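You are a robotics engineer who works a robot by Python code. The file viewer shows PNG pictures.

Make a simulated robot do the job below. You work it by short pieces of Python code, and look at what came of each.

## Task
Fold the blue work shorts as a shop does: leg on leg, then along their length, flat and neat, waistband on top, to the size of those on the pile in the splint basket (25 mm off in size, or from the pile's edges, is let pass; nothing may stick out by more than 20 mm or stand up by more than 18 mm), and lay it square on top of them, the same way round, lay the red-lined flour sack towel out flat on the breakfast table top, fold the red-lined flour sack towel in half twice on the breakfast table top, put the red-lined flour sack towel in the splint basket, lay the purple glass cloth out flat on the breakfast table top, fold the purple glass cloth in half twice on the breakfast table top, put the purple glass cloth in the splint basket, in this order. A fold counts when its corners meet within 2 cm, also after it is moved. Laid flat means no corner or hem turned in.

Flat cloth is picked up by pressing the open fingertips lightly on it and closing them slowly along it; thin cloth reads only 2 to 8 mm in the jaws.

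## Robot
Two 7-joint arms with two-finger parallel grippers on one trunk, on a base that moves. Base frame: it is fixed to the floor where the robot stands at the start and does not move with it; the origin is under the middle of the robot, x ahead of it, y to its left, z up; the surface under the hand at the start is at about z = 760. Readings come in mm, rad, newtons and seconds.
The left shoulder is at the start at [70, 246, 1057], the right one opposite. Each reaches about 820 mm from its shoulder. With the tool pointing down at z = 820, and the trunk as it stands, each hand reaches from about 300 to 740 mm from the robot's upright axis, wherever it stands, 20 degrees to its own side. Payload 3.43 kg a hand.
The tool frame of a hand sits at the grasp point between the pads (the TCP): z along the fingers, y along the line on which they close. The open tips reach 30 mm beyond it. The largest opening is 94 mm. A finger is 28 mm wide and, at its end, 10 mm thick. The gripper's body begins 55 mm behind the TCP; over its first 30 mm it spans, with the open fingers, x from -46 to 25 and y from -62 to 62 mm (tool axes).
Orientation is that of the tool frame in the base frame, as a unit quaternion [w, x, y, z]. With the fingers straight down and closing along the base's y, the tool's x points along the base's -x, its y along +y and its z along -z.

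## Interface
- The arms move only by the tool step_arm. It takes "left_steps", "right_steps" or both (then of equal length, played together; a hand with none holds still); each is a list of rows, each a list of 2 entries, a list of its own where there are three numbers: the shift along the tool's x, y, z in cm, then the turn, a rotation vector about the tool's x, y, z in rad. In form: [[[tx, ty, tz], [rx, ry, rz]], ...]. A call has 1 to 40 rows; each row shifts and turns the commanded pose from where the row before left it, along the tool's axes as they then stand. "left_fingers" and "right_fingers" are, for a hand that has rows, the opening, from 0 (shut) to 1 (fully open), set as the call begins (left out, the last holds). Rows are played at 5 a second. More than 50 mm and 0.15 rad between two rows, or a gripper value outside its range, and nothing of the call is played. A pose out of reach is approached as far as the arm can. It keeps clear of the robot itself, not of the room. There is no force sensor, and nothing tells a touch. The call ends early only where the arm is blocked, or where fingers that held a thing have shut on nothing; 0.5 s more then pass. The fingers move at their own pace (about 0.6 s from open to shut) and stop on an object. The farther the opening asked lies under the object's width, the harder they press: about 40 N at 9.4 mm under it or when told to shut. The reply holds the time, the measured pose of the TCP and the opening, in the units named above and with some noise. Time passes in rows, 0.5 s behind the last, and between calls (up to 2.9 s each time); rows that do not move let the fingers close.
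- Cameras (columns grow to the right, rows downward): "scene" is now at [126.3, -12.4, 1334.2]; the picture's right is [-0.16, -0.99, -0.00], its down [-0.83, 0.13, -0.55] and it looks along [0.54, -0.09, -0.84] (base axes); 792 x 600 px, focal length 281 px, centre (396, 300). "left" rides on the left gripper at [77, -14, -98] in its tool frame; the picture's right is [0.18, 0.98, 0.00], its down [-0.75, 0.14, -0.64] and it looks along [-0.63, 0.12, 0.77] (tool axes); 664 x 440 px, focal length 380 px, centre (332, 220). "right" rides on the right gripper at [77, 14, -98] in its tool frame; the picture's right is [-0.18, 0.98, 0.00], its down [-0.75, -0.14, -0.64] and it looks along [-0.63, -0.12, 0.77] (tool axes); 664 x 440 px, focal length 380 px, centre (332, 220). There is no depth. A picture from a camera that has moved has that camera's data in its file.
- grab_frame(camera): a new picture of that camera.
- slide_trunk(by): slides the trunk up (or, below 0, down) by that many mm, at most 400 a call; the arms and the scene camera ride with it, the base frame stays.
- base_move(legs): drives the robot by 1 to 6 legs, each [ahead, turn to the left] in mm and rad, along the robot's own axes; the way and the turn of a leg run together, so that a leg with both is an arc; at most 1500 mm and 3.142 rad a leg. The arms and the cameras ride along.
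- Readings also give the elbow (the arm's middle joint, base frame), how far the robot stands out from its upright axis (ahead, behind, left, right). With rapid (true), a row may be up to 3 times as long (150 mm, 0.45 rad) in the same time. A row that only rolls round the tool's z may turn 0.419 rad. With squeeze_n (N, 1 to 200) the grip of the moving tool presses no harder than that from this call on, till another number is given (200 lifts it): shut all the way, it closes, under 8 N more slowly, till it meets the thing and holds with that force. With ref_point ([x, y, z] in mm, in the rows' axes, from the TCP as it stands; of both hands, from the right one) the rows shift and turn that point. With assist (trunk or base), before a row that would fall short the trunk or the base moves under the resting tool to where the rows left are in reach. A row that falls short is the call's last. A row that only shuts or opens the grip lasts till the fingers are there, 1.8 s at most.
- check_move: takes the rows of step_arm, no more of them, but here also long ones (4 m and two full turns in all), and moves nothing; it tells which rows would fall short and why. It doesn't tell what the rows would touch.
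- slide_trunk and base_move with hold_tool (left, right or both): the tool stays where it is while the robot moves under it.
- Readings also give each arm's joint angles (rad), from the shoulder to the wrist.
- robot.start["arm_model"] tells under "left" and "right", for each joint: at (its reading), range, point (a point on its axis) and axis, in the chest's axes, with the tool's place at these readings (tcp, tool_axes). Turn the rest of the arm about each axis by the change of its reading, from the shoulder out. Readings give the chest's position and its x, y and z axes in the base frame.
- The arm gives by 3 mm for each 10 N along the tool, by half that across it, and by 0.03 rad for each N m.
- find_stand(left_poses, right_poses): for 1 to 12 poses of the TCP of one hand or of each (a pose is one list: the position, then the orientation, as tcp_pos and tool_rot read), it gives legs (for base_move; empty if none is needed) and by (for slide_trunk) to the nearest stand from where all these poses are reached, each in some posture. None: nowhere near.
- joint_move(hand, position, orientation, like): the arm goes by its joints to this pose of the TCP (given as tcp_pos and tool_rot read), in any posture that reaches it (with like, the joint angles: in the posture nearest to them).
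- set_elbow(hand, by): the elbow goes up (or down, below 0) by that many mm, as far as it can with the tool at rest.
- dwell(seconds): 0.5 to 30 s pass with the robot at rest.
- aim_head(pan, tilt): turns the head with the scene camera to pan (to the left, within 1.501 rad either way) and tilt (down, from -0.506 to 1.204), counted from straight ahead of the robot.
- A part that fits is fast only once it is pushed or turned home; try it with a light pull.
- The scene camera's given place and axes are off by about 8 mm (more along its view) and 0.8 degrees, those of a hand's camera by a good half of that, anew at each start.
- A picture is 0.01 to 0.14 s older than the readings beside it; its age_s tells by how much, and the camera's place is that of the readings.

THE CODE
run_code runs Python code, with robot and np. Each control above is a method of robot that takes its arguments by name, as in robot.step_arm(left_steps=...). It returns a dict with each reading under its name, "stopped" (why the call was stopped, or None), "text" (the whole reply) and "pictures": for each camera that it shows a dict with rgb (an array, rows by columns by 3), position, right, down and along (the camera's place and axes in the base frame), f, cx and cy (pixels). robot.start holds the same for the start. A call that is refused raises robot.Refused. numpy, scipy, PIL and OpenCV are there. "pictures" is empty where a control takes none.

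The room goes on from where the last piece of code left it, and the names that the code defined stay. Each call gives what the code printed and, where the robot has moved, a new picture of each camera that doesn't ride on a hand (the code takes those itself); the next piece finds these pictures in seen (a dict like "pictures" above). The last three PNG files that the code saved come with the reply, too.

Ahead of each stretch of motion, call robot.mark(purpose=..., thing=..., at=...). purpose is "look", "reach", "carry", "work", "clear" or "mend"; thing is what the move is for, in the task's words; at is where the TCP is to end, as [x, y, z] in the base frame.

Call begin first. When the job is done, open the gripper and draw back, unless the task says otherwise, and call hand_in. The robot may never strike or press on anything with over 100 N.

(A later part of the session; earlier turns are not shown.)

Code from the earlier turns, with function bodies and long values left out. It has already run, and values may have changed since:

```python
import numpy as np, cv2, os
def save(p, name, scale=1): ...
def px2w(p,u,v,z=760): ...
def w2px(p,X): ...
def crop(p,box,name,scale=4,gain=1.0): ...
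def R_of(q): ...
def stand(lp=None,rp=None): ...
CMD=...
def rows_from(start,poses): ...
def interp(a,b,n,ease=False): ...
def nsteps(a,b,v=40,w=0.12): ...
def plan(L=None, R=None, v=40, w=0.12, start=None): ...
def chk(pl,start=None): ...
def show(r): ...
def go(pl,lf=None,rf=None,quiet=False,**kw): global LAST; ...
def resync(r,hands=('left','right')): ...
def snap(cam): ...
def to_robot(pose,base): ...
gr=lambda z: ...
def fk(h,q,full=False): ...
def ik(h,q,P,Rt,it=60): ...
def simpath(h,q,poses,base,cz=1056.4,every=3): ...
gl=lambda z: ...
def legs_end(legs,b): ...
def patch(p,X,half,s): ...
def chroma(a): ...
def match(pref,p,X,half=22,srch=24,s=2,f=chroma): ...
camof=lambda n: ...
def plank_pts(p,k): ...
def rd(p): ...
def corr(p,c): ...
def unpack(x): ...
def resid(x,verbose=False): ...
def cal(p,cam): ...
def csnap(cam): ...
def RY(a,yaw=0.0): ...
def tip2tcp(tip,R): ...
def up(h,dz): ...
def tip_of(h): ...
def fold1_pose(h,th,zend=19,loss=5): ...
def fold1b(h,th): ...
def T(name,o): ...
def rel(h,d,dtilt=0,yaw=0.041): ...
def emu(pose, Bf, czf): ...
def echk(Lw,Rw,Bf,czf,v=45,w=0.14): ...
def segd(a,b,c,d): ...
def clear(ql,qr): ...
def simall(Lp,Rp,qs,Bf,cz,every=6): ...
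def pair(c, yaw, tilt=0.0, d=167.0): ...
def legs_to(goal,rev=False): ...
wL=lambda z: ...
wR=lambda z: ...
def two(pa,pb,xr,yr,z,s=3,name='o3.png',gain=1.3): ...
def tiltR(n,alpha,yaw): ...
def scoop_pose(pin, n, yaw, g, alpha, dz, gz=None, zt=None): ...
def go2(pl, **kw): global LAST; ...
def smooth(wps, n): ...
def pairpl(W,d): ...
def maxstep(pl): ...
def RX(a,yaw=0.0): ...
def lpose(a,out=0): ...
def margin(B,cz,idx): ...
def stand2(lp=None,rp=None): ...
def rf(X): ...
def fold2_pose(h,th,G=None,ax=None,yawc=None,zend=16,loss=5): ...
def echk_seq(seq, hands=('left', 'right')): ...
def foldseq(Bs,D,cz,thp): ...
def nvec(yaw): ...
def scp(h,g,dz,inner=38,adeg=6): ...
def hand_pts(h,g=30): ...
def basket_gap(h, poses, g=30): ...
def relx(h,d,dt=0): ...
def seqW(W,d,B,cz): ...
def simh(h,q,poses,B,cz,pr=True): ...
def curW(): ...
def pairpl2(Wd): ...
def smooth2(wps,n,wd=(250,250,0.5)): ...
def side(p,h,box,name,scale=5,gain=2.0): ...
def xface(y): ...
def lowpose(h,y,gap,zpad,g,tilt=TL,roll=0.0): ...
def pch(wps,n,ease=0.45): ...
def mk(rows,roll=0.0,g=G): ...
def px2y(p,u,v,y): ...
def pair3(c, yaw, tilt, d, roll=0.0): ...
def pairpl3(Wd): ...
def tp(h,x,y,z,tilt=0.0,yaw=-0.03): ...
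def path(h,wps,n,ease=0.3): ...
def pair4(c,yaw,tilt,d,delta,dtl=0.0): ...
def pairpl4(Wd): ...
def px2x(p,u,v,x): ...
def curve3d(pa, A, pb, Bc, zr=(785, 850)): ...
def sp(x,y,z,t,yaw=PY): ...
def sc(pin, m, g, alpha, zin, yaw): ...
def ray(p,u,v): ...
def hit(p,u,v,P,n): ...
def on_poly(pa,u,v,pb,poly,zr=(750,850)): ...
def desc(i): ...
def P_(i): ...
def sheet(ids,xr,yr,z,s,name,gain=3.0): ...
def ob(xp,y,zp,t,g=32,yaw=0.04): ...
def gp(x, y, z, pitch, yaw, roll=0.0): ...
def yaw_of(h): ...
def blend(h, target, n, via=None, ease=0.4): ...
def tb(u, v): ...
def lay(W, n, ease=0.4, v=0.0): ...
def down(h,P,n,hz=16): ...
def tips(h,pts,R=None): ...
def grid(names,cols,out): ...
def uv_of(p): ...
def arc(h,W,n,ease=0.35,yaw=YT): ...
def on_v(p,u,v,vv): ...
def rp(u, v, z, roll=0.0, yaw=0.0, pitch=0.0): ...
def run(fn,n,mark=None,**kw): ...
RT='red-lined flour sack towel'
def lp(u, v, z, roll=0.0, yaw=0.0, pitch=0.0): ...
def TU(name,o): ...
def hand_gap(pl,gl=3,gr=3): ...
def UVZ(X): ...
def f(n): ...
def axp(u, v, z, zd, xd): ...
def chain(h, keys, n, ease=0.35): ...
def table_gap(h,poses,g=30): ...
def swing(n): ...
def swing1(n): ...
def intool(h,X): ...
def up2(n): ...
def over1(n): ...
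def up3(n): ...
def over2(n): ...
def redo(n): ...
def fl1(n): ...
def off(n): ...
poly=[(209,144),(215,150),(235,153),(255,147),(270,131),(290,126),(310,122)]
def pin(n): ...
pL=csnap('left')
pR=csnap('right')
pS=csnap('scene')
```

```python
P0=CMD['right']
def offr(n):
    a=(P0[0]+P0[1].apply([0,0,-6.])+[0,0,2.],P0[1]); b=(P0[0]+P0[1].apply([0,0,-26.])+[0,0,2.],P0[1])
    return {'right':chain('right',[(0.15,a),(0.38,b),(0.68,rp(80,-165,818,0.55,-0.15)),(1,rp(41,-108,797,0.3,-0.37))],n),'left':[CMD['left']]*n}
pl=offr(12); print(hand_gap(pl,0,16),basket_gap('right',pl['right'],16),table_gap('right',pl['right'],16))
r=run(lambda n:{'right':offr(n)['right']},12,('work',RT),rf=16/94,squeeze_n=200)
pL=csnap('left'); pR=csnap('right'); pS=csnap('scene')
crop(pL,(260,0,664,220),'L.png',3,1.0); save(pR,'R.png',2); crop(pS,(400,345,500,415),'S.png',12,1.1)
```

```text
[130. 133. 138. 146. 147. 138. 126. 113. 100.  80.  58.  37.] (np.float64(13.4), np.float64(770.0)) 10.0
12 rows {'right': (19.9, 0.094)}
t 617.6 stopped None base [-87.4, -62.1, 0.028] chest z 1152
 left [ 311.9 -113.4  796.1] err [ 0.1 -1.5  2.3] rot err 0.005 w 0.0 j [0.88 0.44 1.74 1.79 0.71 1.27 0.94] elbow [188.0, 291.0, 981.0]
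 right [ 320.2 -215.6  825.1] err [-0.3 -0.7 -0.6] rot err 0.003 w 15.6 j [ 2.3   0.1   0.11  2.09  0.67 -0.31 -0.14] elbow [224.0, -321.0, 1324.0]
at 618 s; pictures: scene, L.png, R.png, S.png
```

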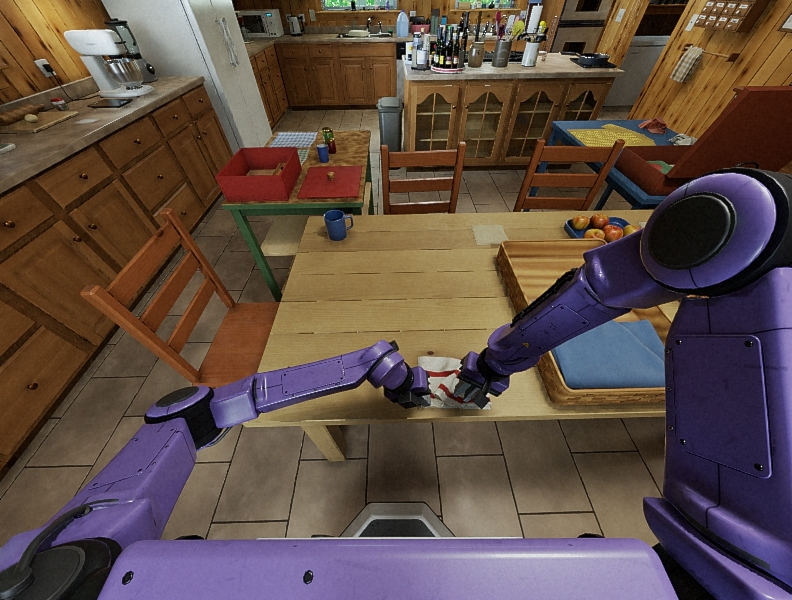

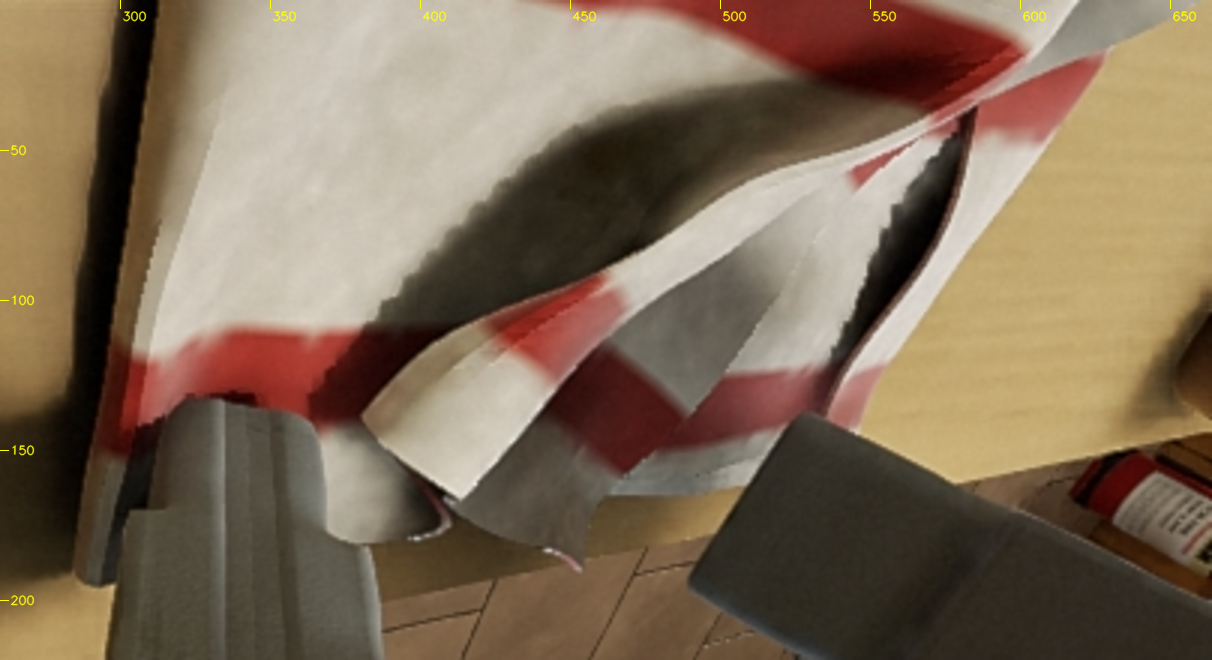

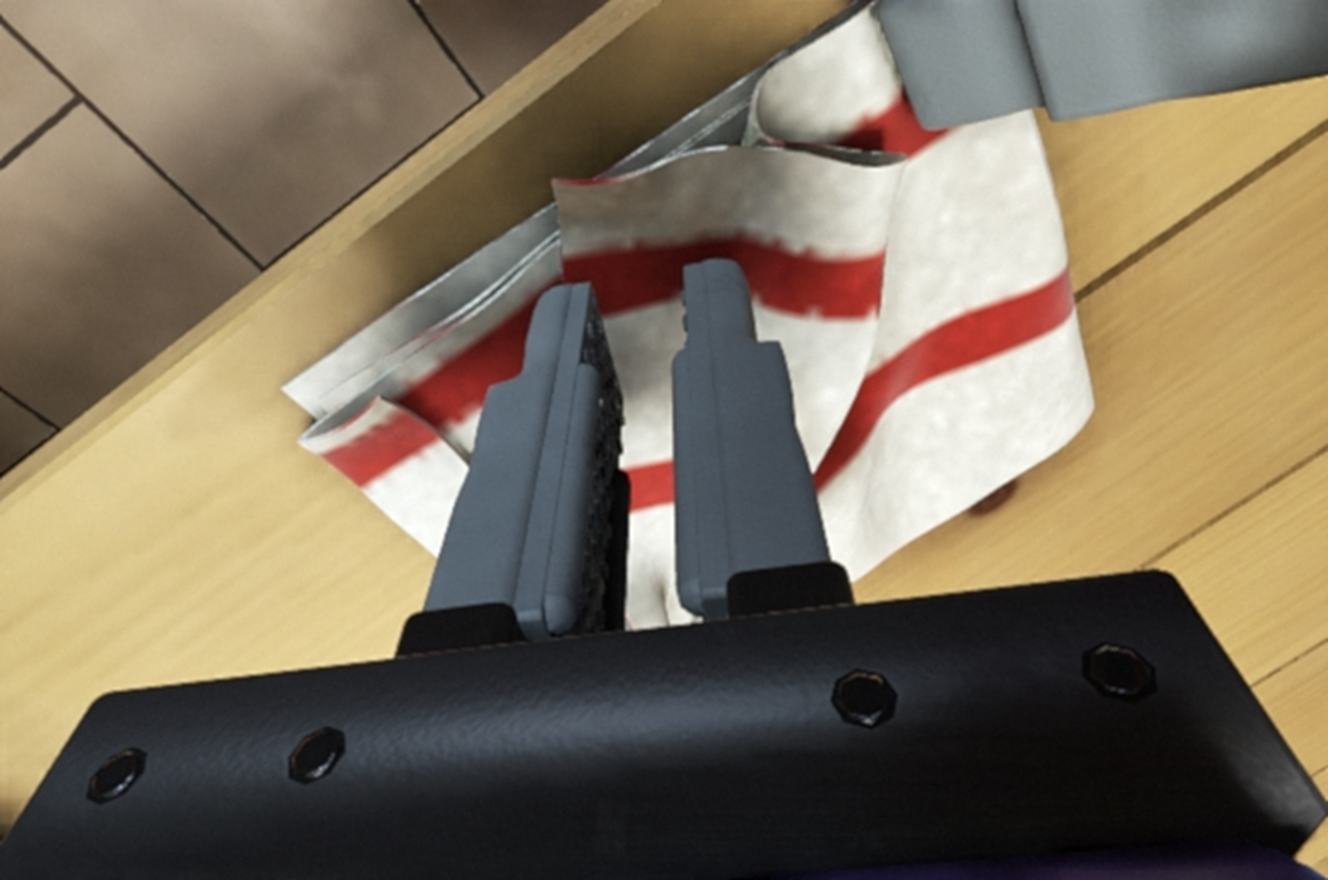

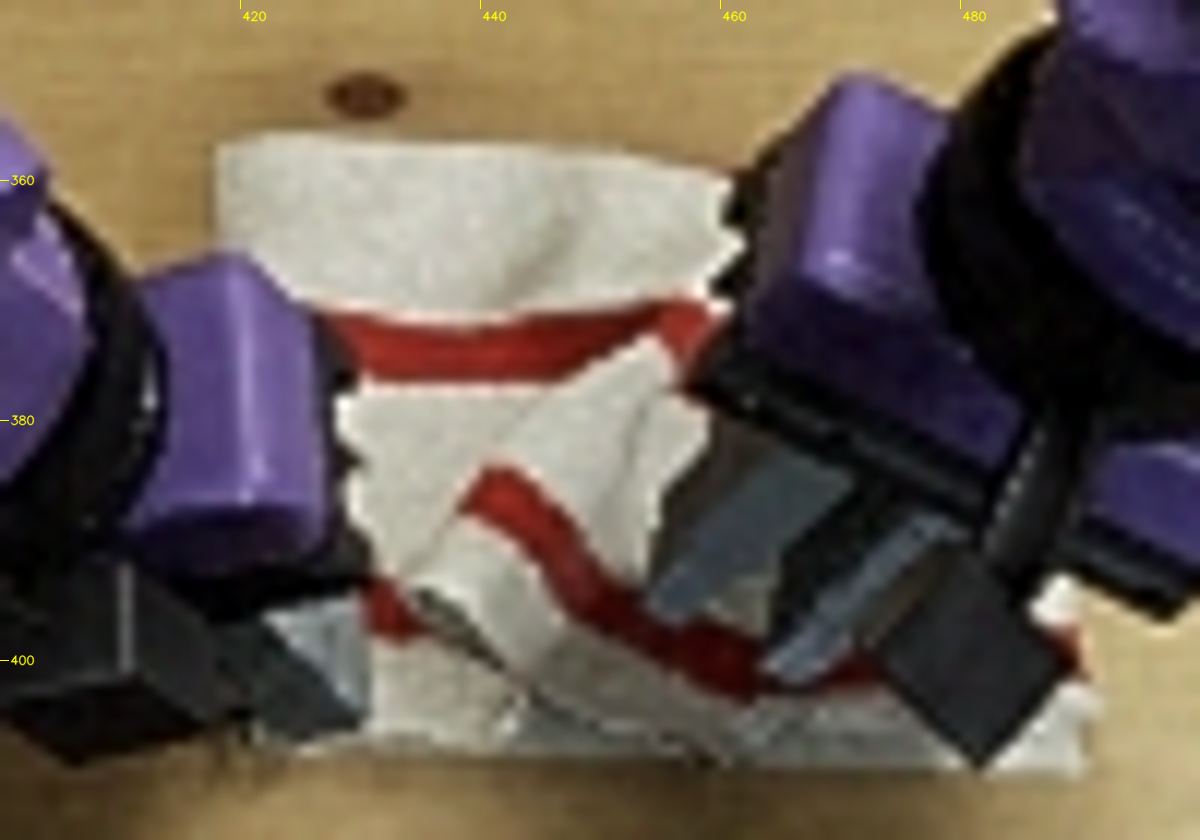

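```python
c=TU('Bcorner',[(pR,276.5,89.5),(pL,454,190)])
e=TU('s1 near',[(pR,282,131),(pL,468,157)])
TU('lower U',[(pR,377,50),(pL,409,174)])
TU('apex',[(pR,452,78),(pL,381,139)])
TU('Tcorner',[(pR,149,220),(pS,491.7,404)])
TU('R bottom',[(pR,140,194),(pS,490.3,409.3)])
print(np.round(uv_of(px2w(pL,489,139,767)),1),np.round(uv_of(px2w(pL,545,62,775)),1))
```

```text
Bcorner [  13.6 -106.8  772.7] [0.1 0.1]
s1 near [  29.7 -115.1  766.4] [0.6 0.6]
lower U [ 27.3 -67.3 772.1] [2.7 2.7]
apex [ 52.3 -43.7 775.3] [0.6 0.6]
Tcorner [  27.5 -187.1  765. ] [0.6 0.6]
R bottom [  16.7 -182.1  760.9] [0.1 0.1]
[  39.6 -123.7] [  82.4 -123.6]
at 618 s; pictures: none, as the robot has not moved
```

```python
def dn(n): return {'right':chain('right',[(1,rp(43,-103.5,766.6,0.3,-0.45))],n)}
pl=dn(5); pl['left']=[CMD['left']]*5; print(hand_gap(pl,0,0))
r=run(dn,5,('work',RT),rf=0.0,squeeze_n=200)
r=run(lambda n:{'right':chain('right',[(0.5,rp(41.5,-135,766.6,0.3,-0.24)),(1,rp(42,-163,766.6,0.3,-0.03))],n)},10,('work',RT))
pL=csnap('left'); pR=csnap('right'); pS=csnap('scene')
crop(pL,(260,0,664,220),'L.png',3,1.0); save(pR,'R.png',2); crop(pS,(400,345,500,415),'S.png',12,1.1)
```

```text
[34. 30. 26. 24. 24.]
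5 rows {'right': (7.3, 0.019)}
t 619.1 stopped None base [-87.4, -62.1, 0.028] chest z 1152
 left [ 311.8 -113.3  796.2] err [-0.  -1.4  2.4] rot err 0.005 w 0.0 j [0.88 0.44 1.74 1.79 0.71 1.27 0.94] elbow [188.0, 292.0, 981.0]
 right [ 321.9 -210.8  795.9] err [-0.4 -0.5  0.6] rot err 0.005 w 0.0 j [ 2.2   0.11  0.13  2.04  0.69 -0.25 -0.13] elbow [241.0, -323.0, 1298.0]
10 rows {'right': (7.2, 0.05)}
t 621.6 stopped None base [-87.4, -62.1, 0.028] chest z 1152
 left [ 311.6 -113.   796.2] err [-0.2 -1.1  2.4] rot err 0.005 w 0.0 j [0.88 0.44 1.74 1.79 0.71 1.27 0.94] elbow [188.0, 292.0, 981.0]
 right [ 323.8 -268.8  795.7] err [-0.2  1.   0.4] rot err 0.008 w 0.0 j [ 2.21  0.3   0.05  2.03  0.43 -0.29 -0.47] elbow [232.0, -378.0, 1294.0]
at 622 s; pictures: scene, L.png, R.png, S.png
```

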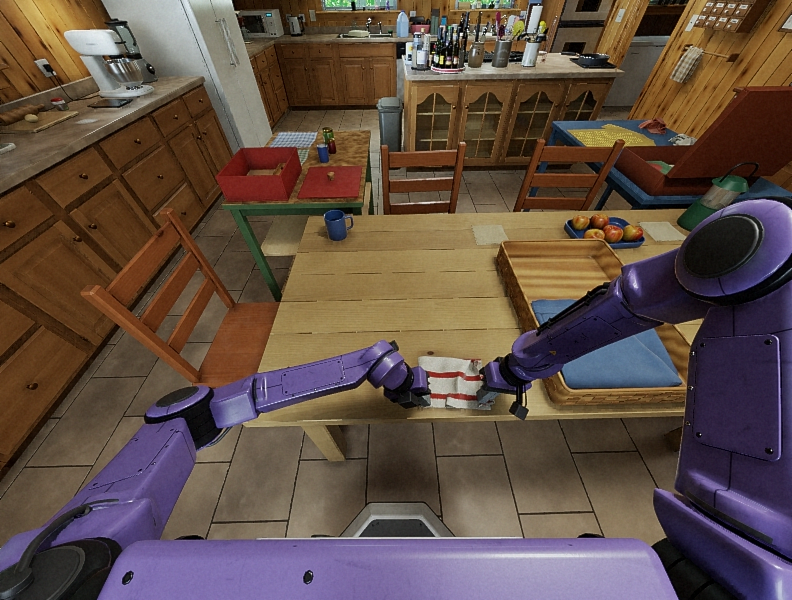

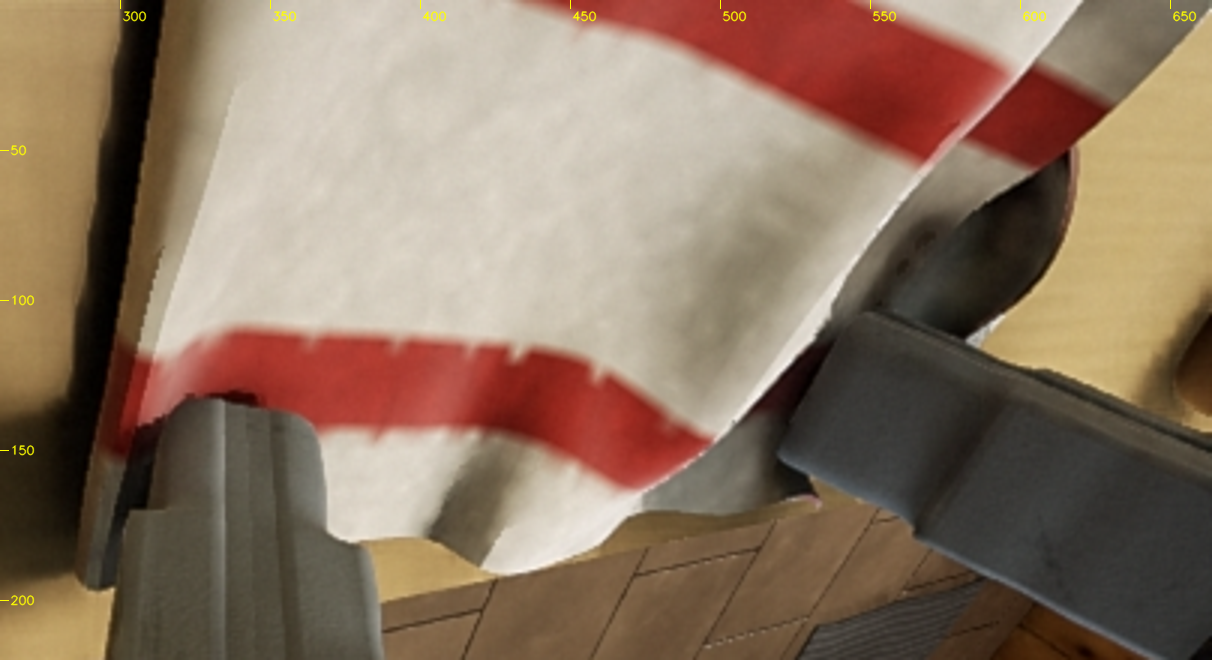

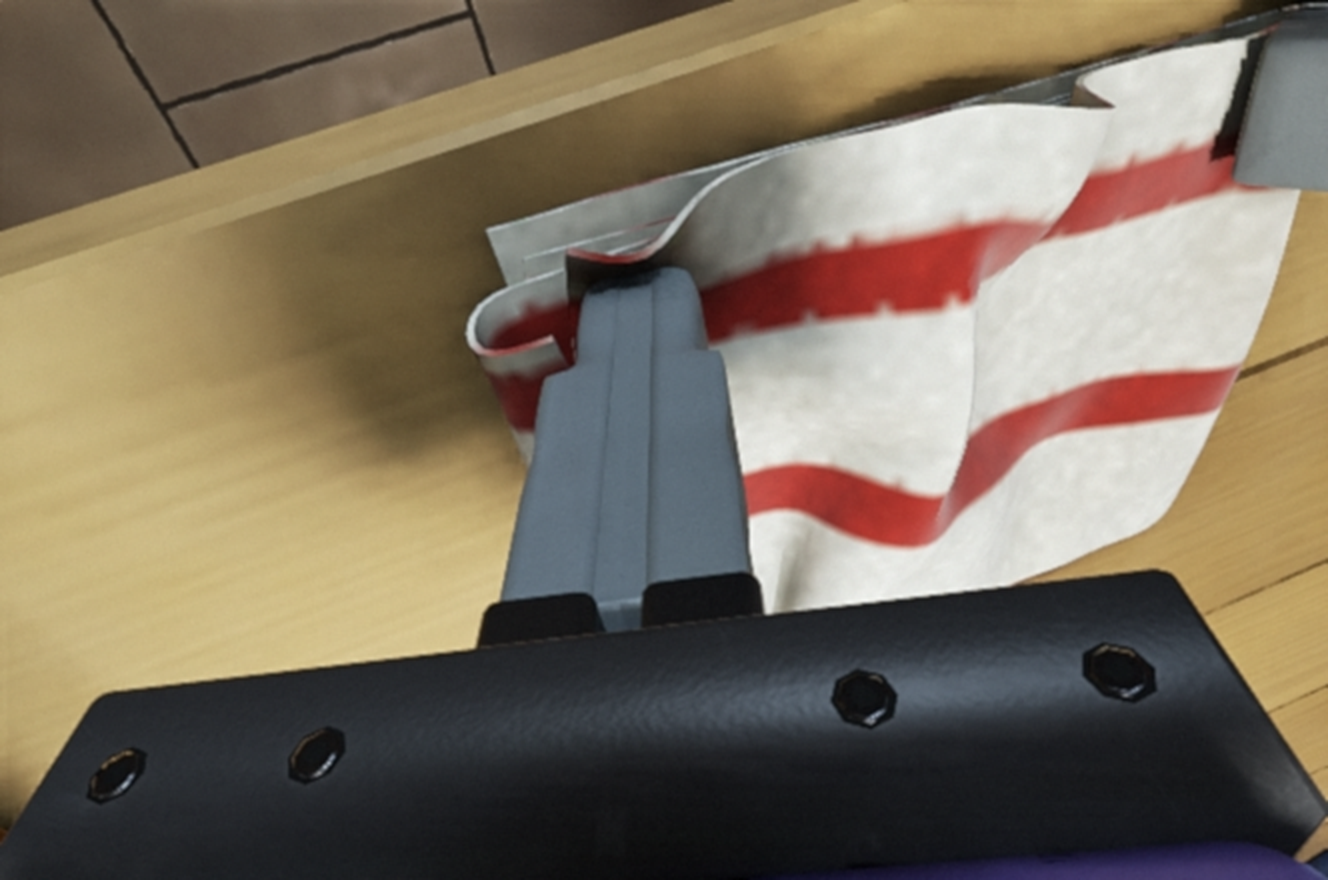

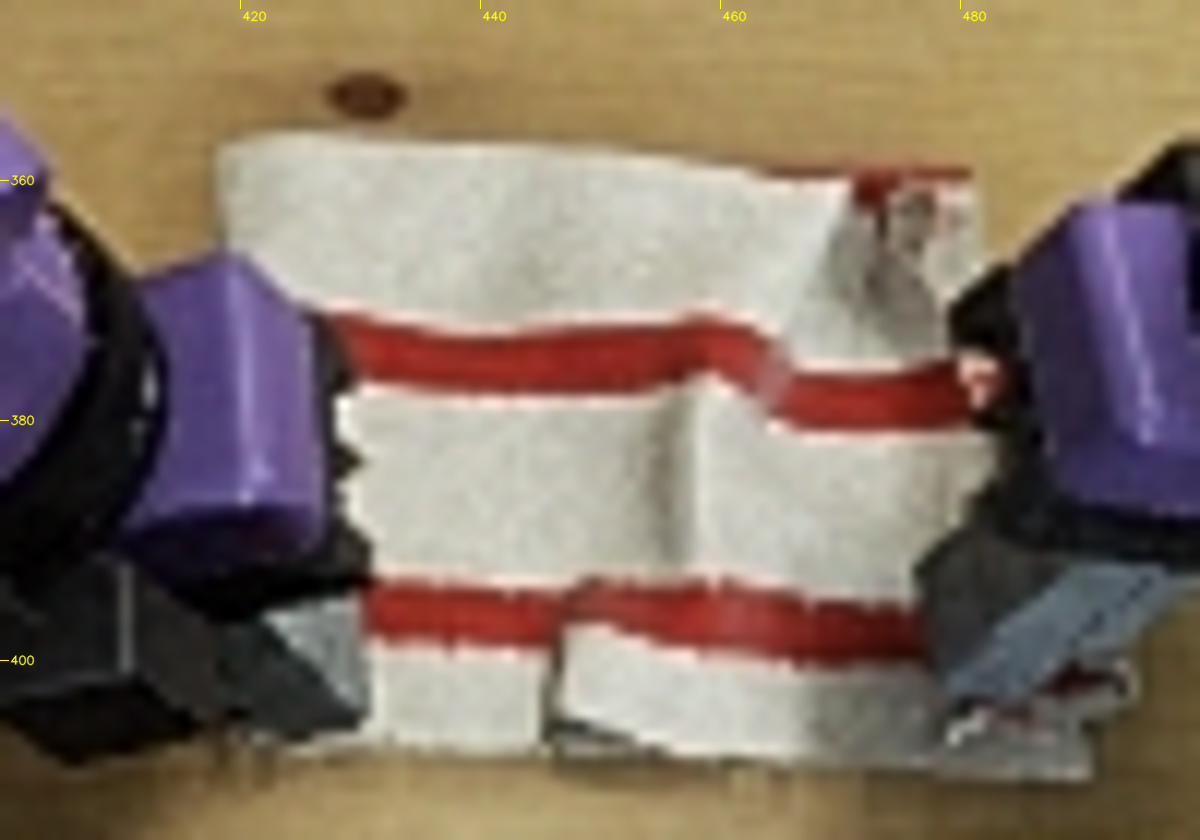

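```python
crop(pR,(215,90,400,260),'Rc.png',6,1.2); crop(pS,(462,352,500,415),'S.png',16,1.2); crop(pL,(480,0,664,200),'Lc.png',5,1.6)
TU('R bottom',[(pR,243,114),(pS,490.7,409.7)])
TU('B corner',[(pR,283.5,125),(pL,533,167)])
TU('U out',[(pR,233.5,165),(pS,494.7,402.5)])
for z in (775,780,785,790): print(z,np.round(uv_of(px2w(pR,277,168,z)),1),np.round(w2px(pS,px2w(pR,277,168,z))[0],1))
```

```text
R bottom [  16.5 -183.5  758.6] [0. 0.]
B corner [  18.8 -172.2  772.4] [0.4 0.4]
U out [  28.1 -192.7  771.6] [0.9 0.9]
775 [  31.8 -179.1] [489. 401.]
780 [  29.  -179.2] [489.8 401.3]
785 [  26.3 -179.3] [490.7 401.6]
790 [  23.6 -179.4] [491.5 401.9]
at 622 s; pictures: Rc.png, S.png, Lc.png
```

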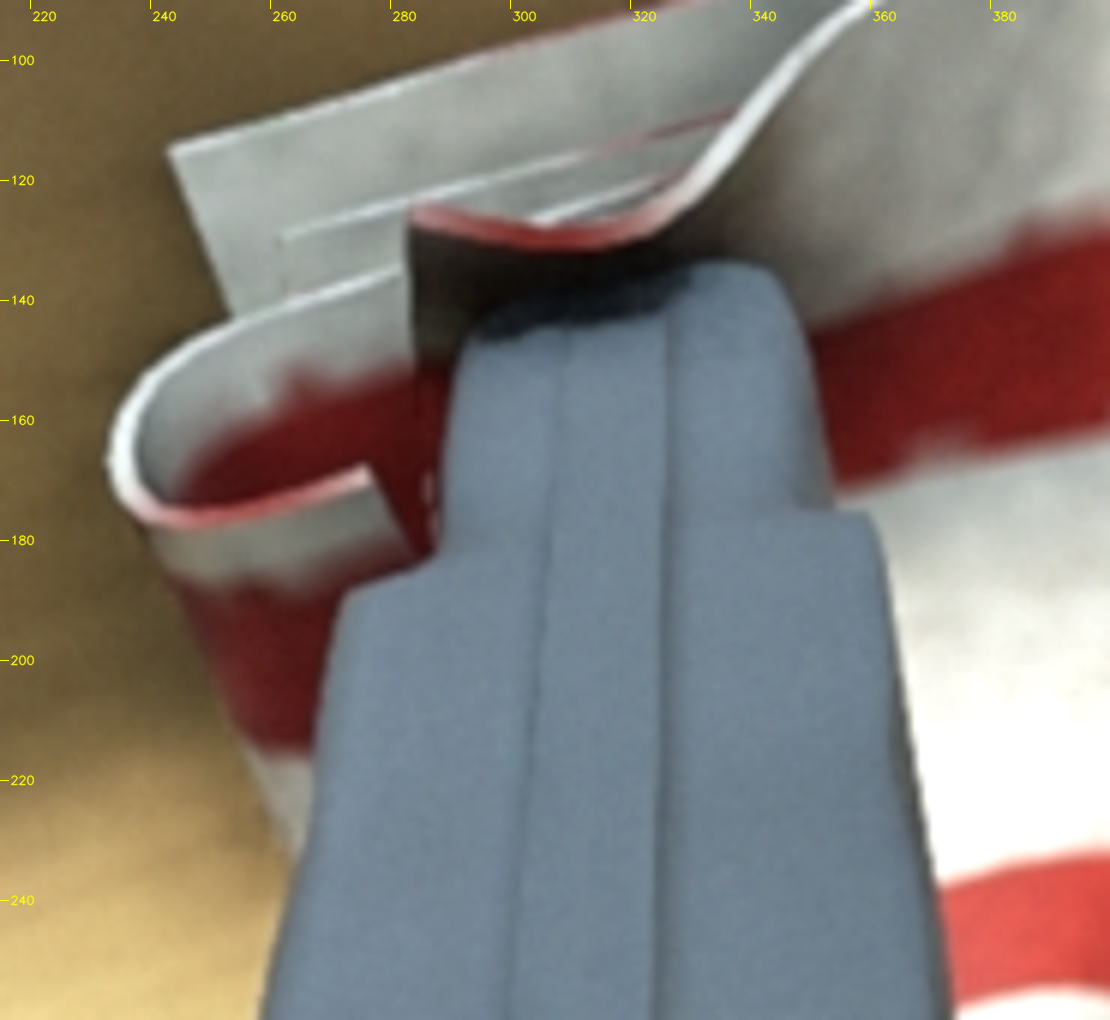

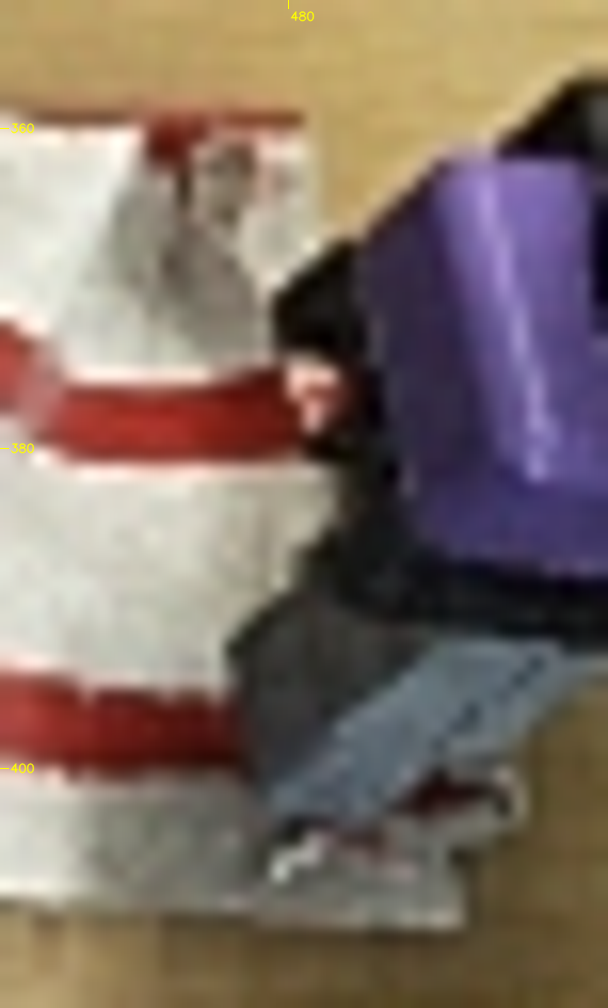

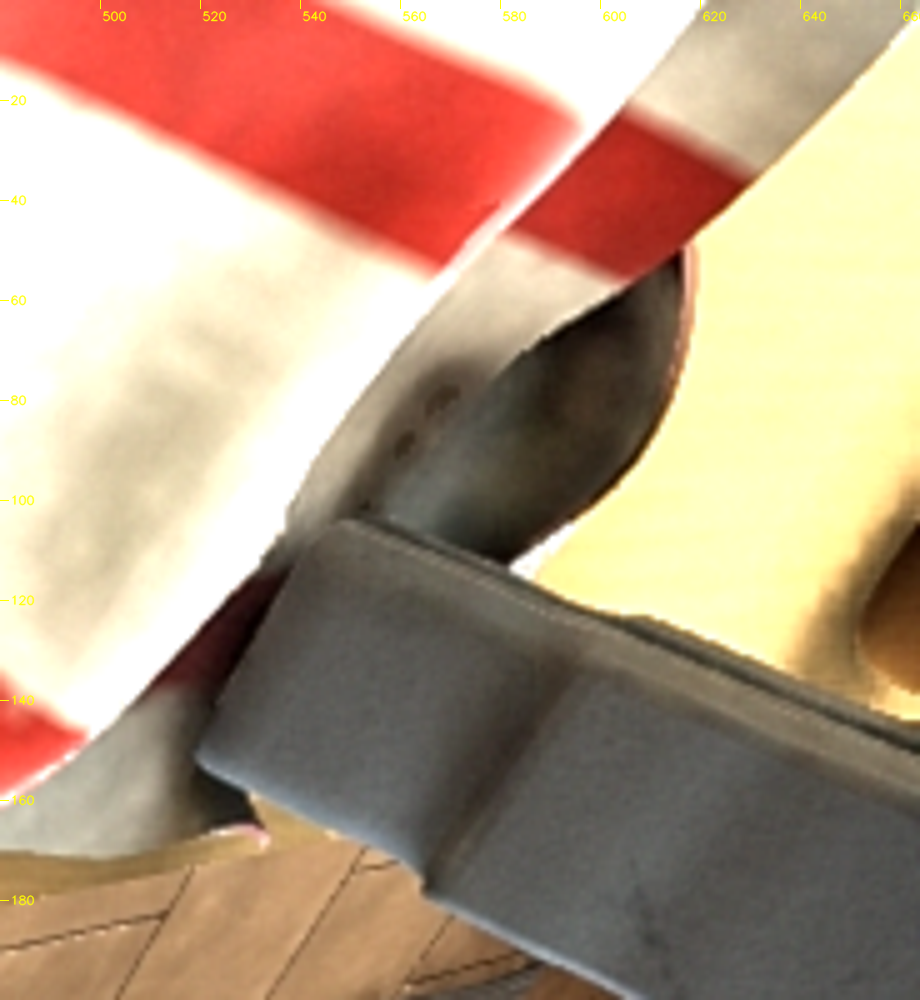

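```python
def sw1(n):
    return {'left':chain('left',[(0.15,lp(37,-28,766.2,-0.5,0,0)),(1,lp(37,-28,766.2,-0.5,0,0))],n),
            'right':chain('right',[(0.3,rp(42,-177,765.2,0.05,0)),(0.5,rp(42,-191,764.6,0,0)),(0.7,rp(42,-204,762.0,0,0)),(0.9,rp(42,-222,760.8,0,0)),(1,rp(42,-228,760.8,0,0))],n,0.2)}
pl=sw1(11); print(hand_gap(pl,0,0),basket_gap('right',pl['right'],0))
r=run(sw1,11,('mend',RT))
pL=csnap('left'); pR=csnap('right'); pS=csnap('scene')
crop(pL,(260,0,664,220),'L.png',3,1.0); save(pR,'R.png',2); crop(pS,(400,345,520,420),'S.png',10,1.1)
```

```text
[ 84.  82.  80.  81.  86.  91.  97. 105. 114. 120. 125.] (np.float64(46.2), np.float64(760.8))
11 rows {'left': (0.7, 0.0), 'right': (8.9, 0.077)}
t 624.2 stopped None base [-87.4, -62.1, 0.028] chest z 1152
 left [ 311.7 -113.2  795.9] err [-0.1 -1.3  3.4] rot err 0.006 w 0.0 j [0.88 0.44 1.74 1.79 0.71 1.27 0.94] elbow [188.0, 292.0, 981.0]
 right [ 326.2 -325.3  791.1] err [-0.4  0.6  0.3] rot err 0.004 w 0.0 j [ 2.22  0.01 -0.09  2.04  0.41 -0.23 -0.37] elbow [238.0, -302.0, 1304.0]
at 624 s; pictures: scene, L.png, R.png, S.png
```

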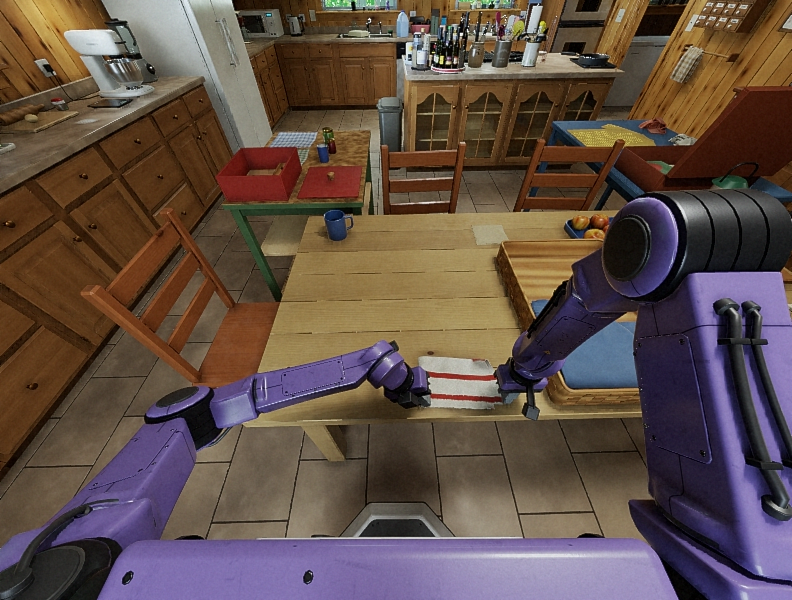

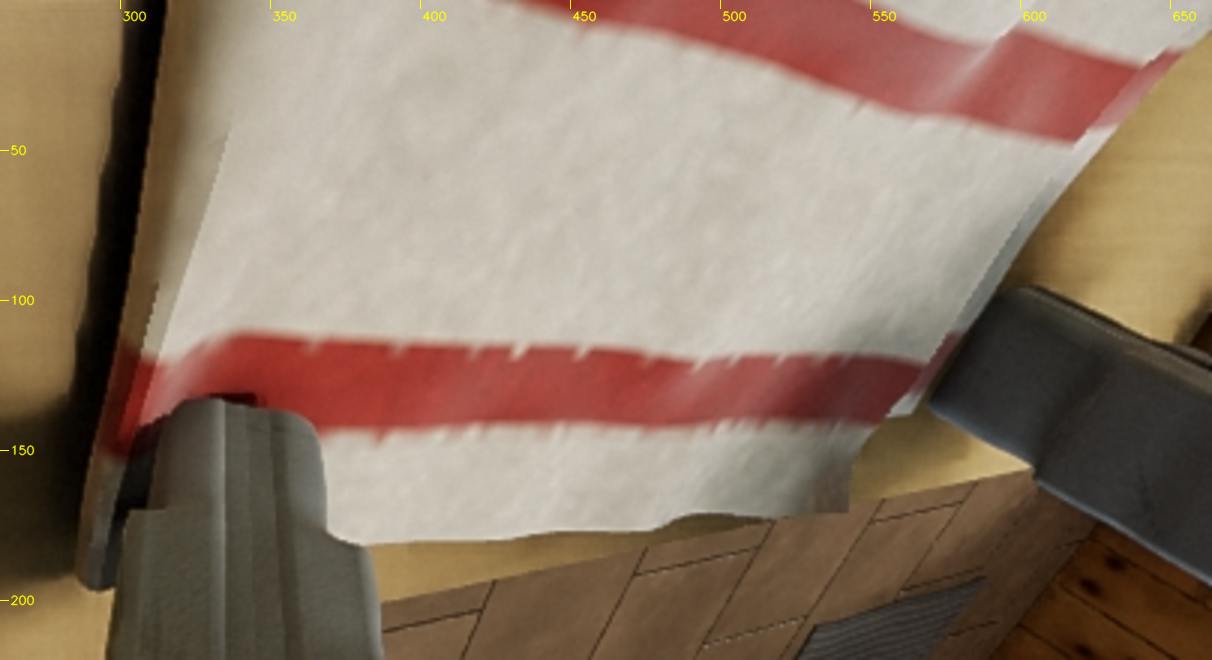

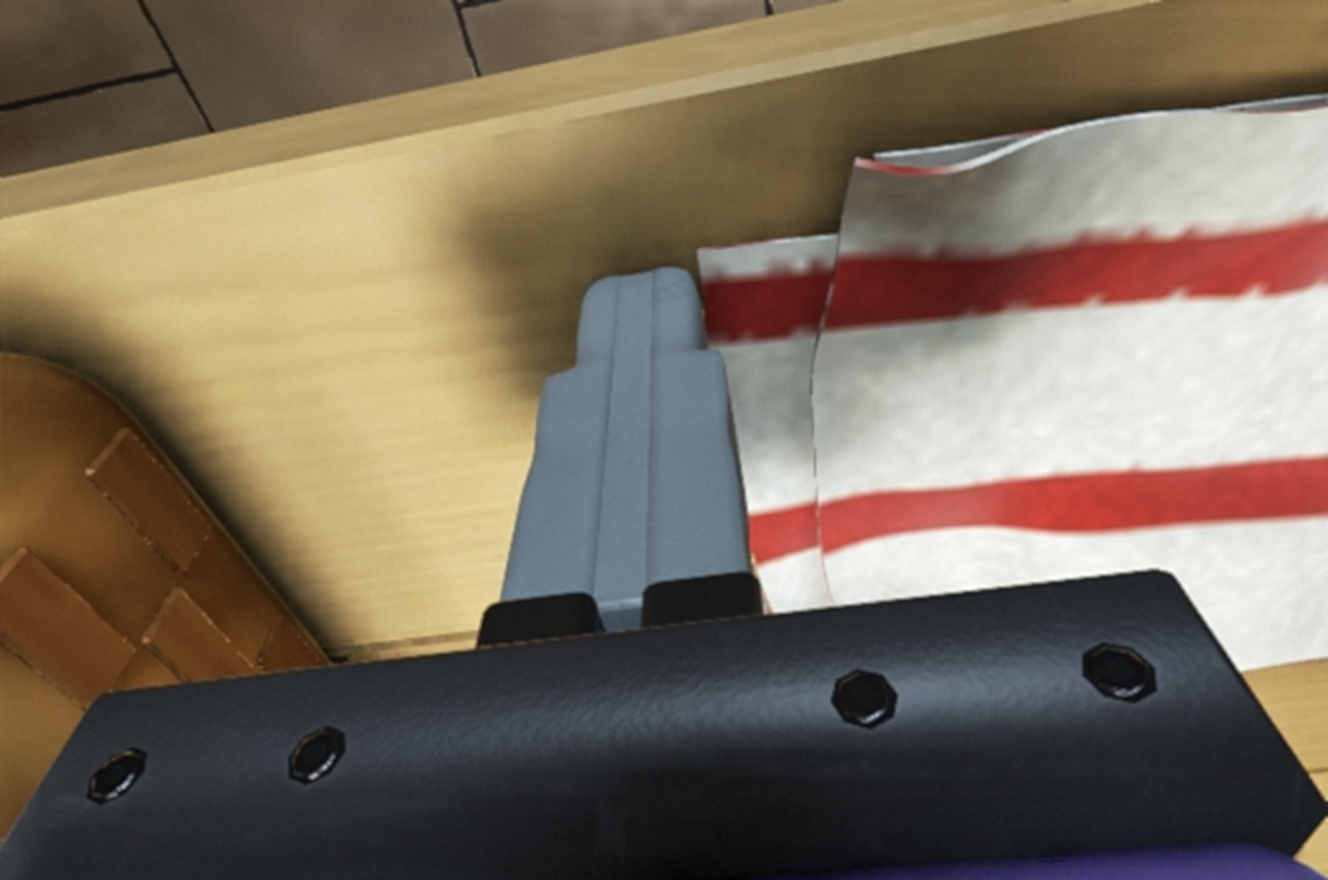

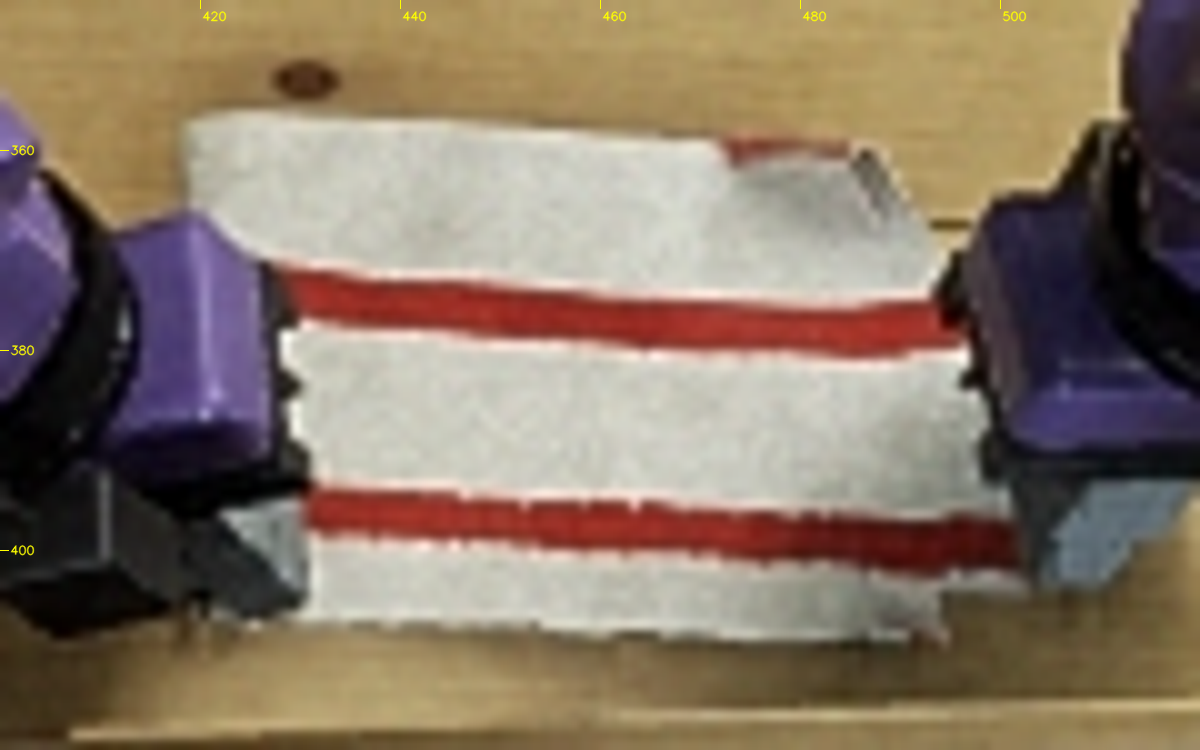

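```python
TU('B corner',[(pR,428.5,79),(pL,542.5,171)])
TU('T corner',[(pR,349,124),(pL,564,139)])
print('R bottom',np.round(uv_of(px2w(pR,437,77,759)),1))
for px in [(352,170),(376,258),(385,305)]: print('T edge',[np.round(uv_of(px2w(pR,*px,z)),1) for z in (760,768)])
for px in [(418,130),(406,190),(409,250),(415,302)]: print('B edge',[np.round(uv_of(px2w(pR,*px,z)),1) for z in (763,771)])
for px in [(485,360),(487,360),(493,369),(471,360),(418.5,358),(425,356)]: print(px,[np.round(uv_of(px2w(pS,*px,z)),1) for z in (762,772,782)])
crop(pS,(462,350,505,390),'S.png',26,1.1)
```

```text
B corner [  12.1 -190.   770.5] [0.2 0.2]
T corner [  26.9 -215.8  759.7] [0.3 0.3]
R bottom [  16.6 -185.2]
T edge [array([  45.9, -217.7]), array([  40.9, -217.3])]
T edge [array([  94.9, -214.1]), array([  86.7, -213.9])]
T edge [array([ 130.1, -213.3]), array([ 119.7, -213.2])]
B edge [array([  32.3, -192.7]), array([  28., -194.])]
B edge [array([  56.9, -198.4]), array([  51. , -199.2])]
B edge [array([  89.6, -199.1]), array([  81.5, -199.9])]
B edge [array([ 126.7, -198.2]), array([ 116.2, -199.1])]
(485, 360) [array([ 151.2, -199.3]), array([ 145.7, -195.7]), array([ 140.2, -192.2])]
(487, 360) [array([ 151.1, -204.8]), array([ 145.6, -201.2]), array([ 140. , -197.5])]
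(493, 369) [array([ 123.6, -214.7]), array([ 118.5, -210.9]), array([ 113.4, -207.1])]
(471, 360) [array([ 152.1, -160.7]), array([ 146.5, -157.7]), array([ 141. , -154.7])]
(418.5, 358) [array([161.5, -16. ]), array([155.8, -15.1]), array([150.2, -14.1])]
(425, 356) [array([167.4, -34.6]), array([161.6, -33.4]), array([155.9, -32.2])]
at 624 s; pictures: S.png
```

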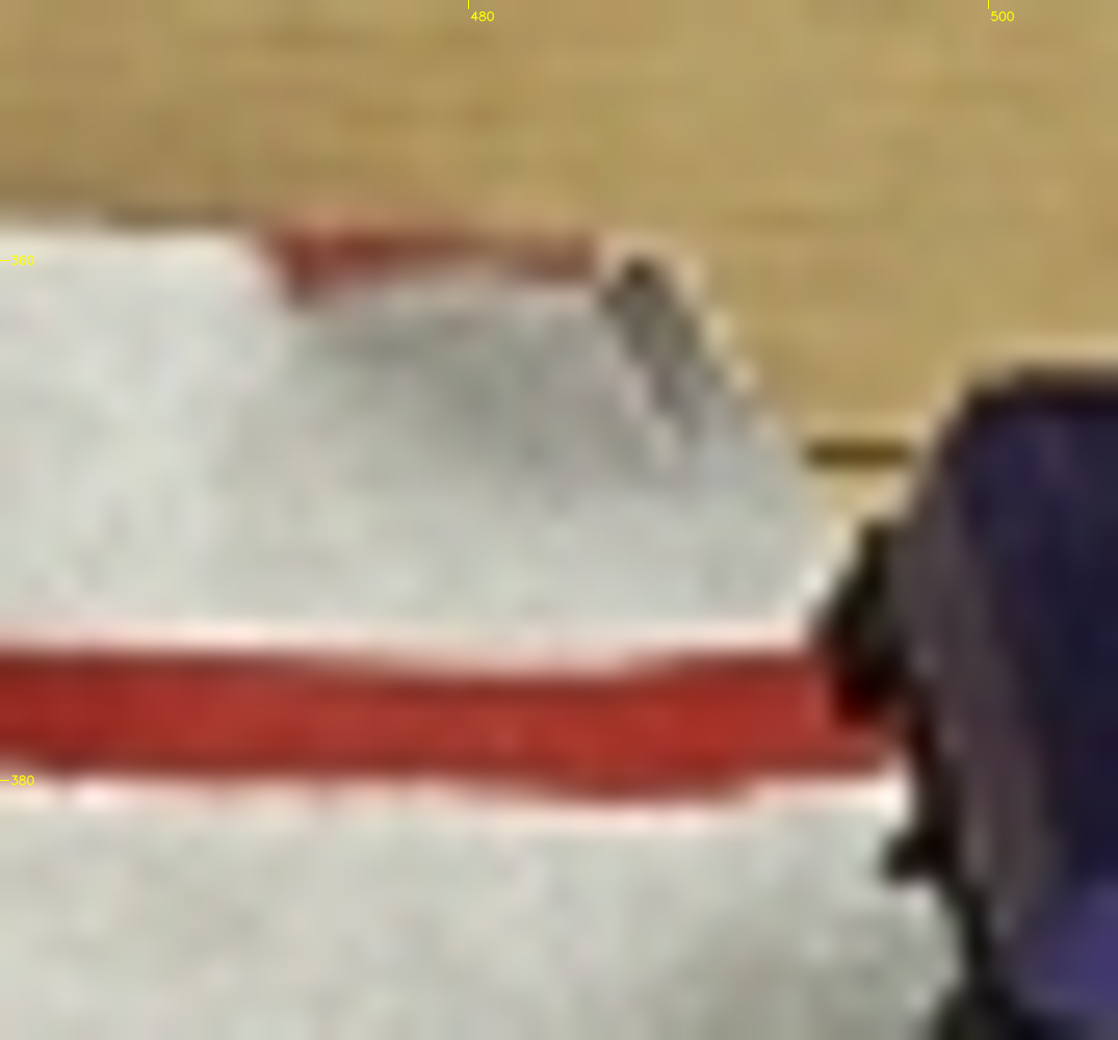

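```python
def re1(n):
    return {'left':chain('left',[(0.25,lp(42,-27,792,-0.45,0,0)),(0.75,lp(130,-52,794,-0.1,0,0)),(1,lp(139,-57,778,0,0,0))],n),
            'right':chain('right',[(0.4,rp(42,-228,783,0.05,0)),(1,rp(42,-212,800,0.25,0))],n)}
pl=re1(9); print(hand_gap(pl,0,0),basket_gap('right',pl['right'],0))
r=run(re1,9,('mend',RT,'left'))
pL=csnap('left'); pR=csnap('right'); pS=csnap('scene')
save(pL,'L.png',2); save(pR,'R.png',2); crop(pS,(400,345,520,420),'S.png',10,1.1)
```

```text
[125. 124. 120. 107.  91.  75.  66.  60.  54.] (np.float64(43.6), np.float64(766.1))
9 rows {'left': (33.6, 0.093), 'right': (6.4, 0.044)}
t 626.5 stopped None base [-87.4, -62.1, 0.028] chest z 1152
 left [ 416.  -151.7  808.7] err [ 0.3 -1.1  0.7] rot err 0.003 w 0.0 j [ 1.24 -0.13  1.56  0.98  0.76  1.7   0.64] elbow [245.0, 131.0, 1059.0]
 right [ 326.6 -317.7  828.6] err [ 0.4 -0.4 -0.5] rot err 0.003 w 0.0 j [ 2.35  0.27 -0.09  2.07  0.46 -0.4  -0.51] elbow [210.0, -376.0, 1327.0]
at 627 s; pictures: scene, L.png, R.png, S.png
```

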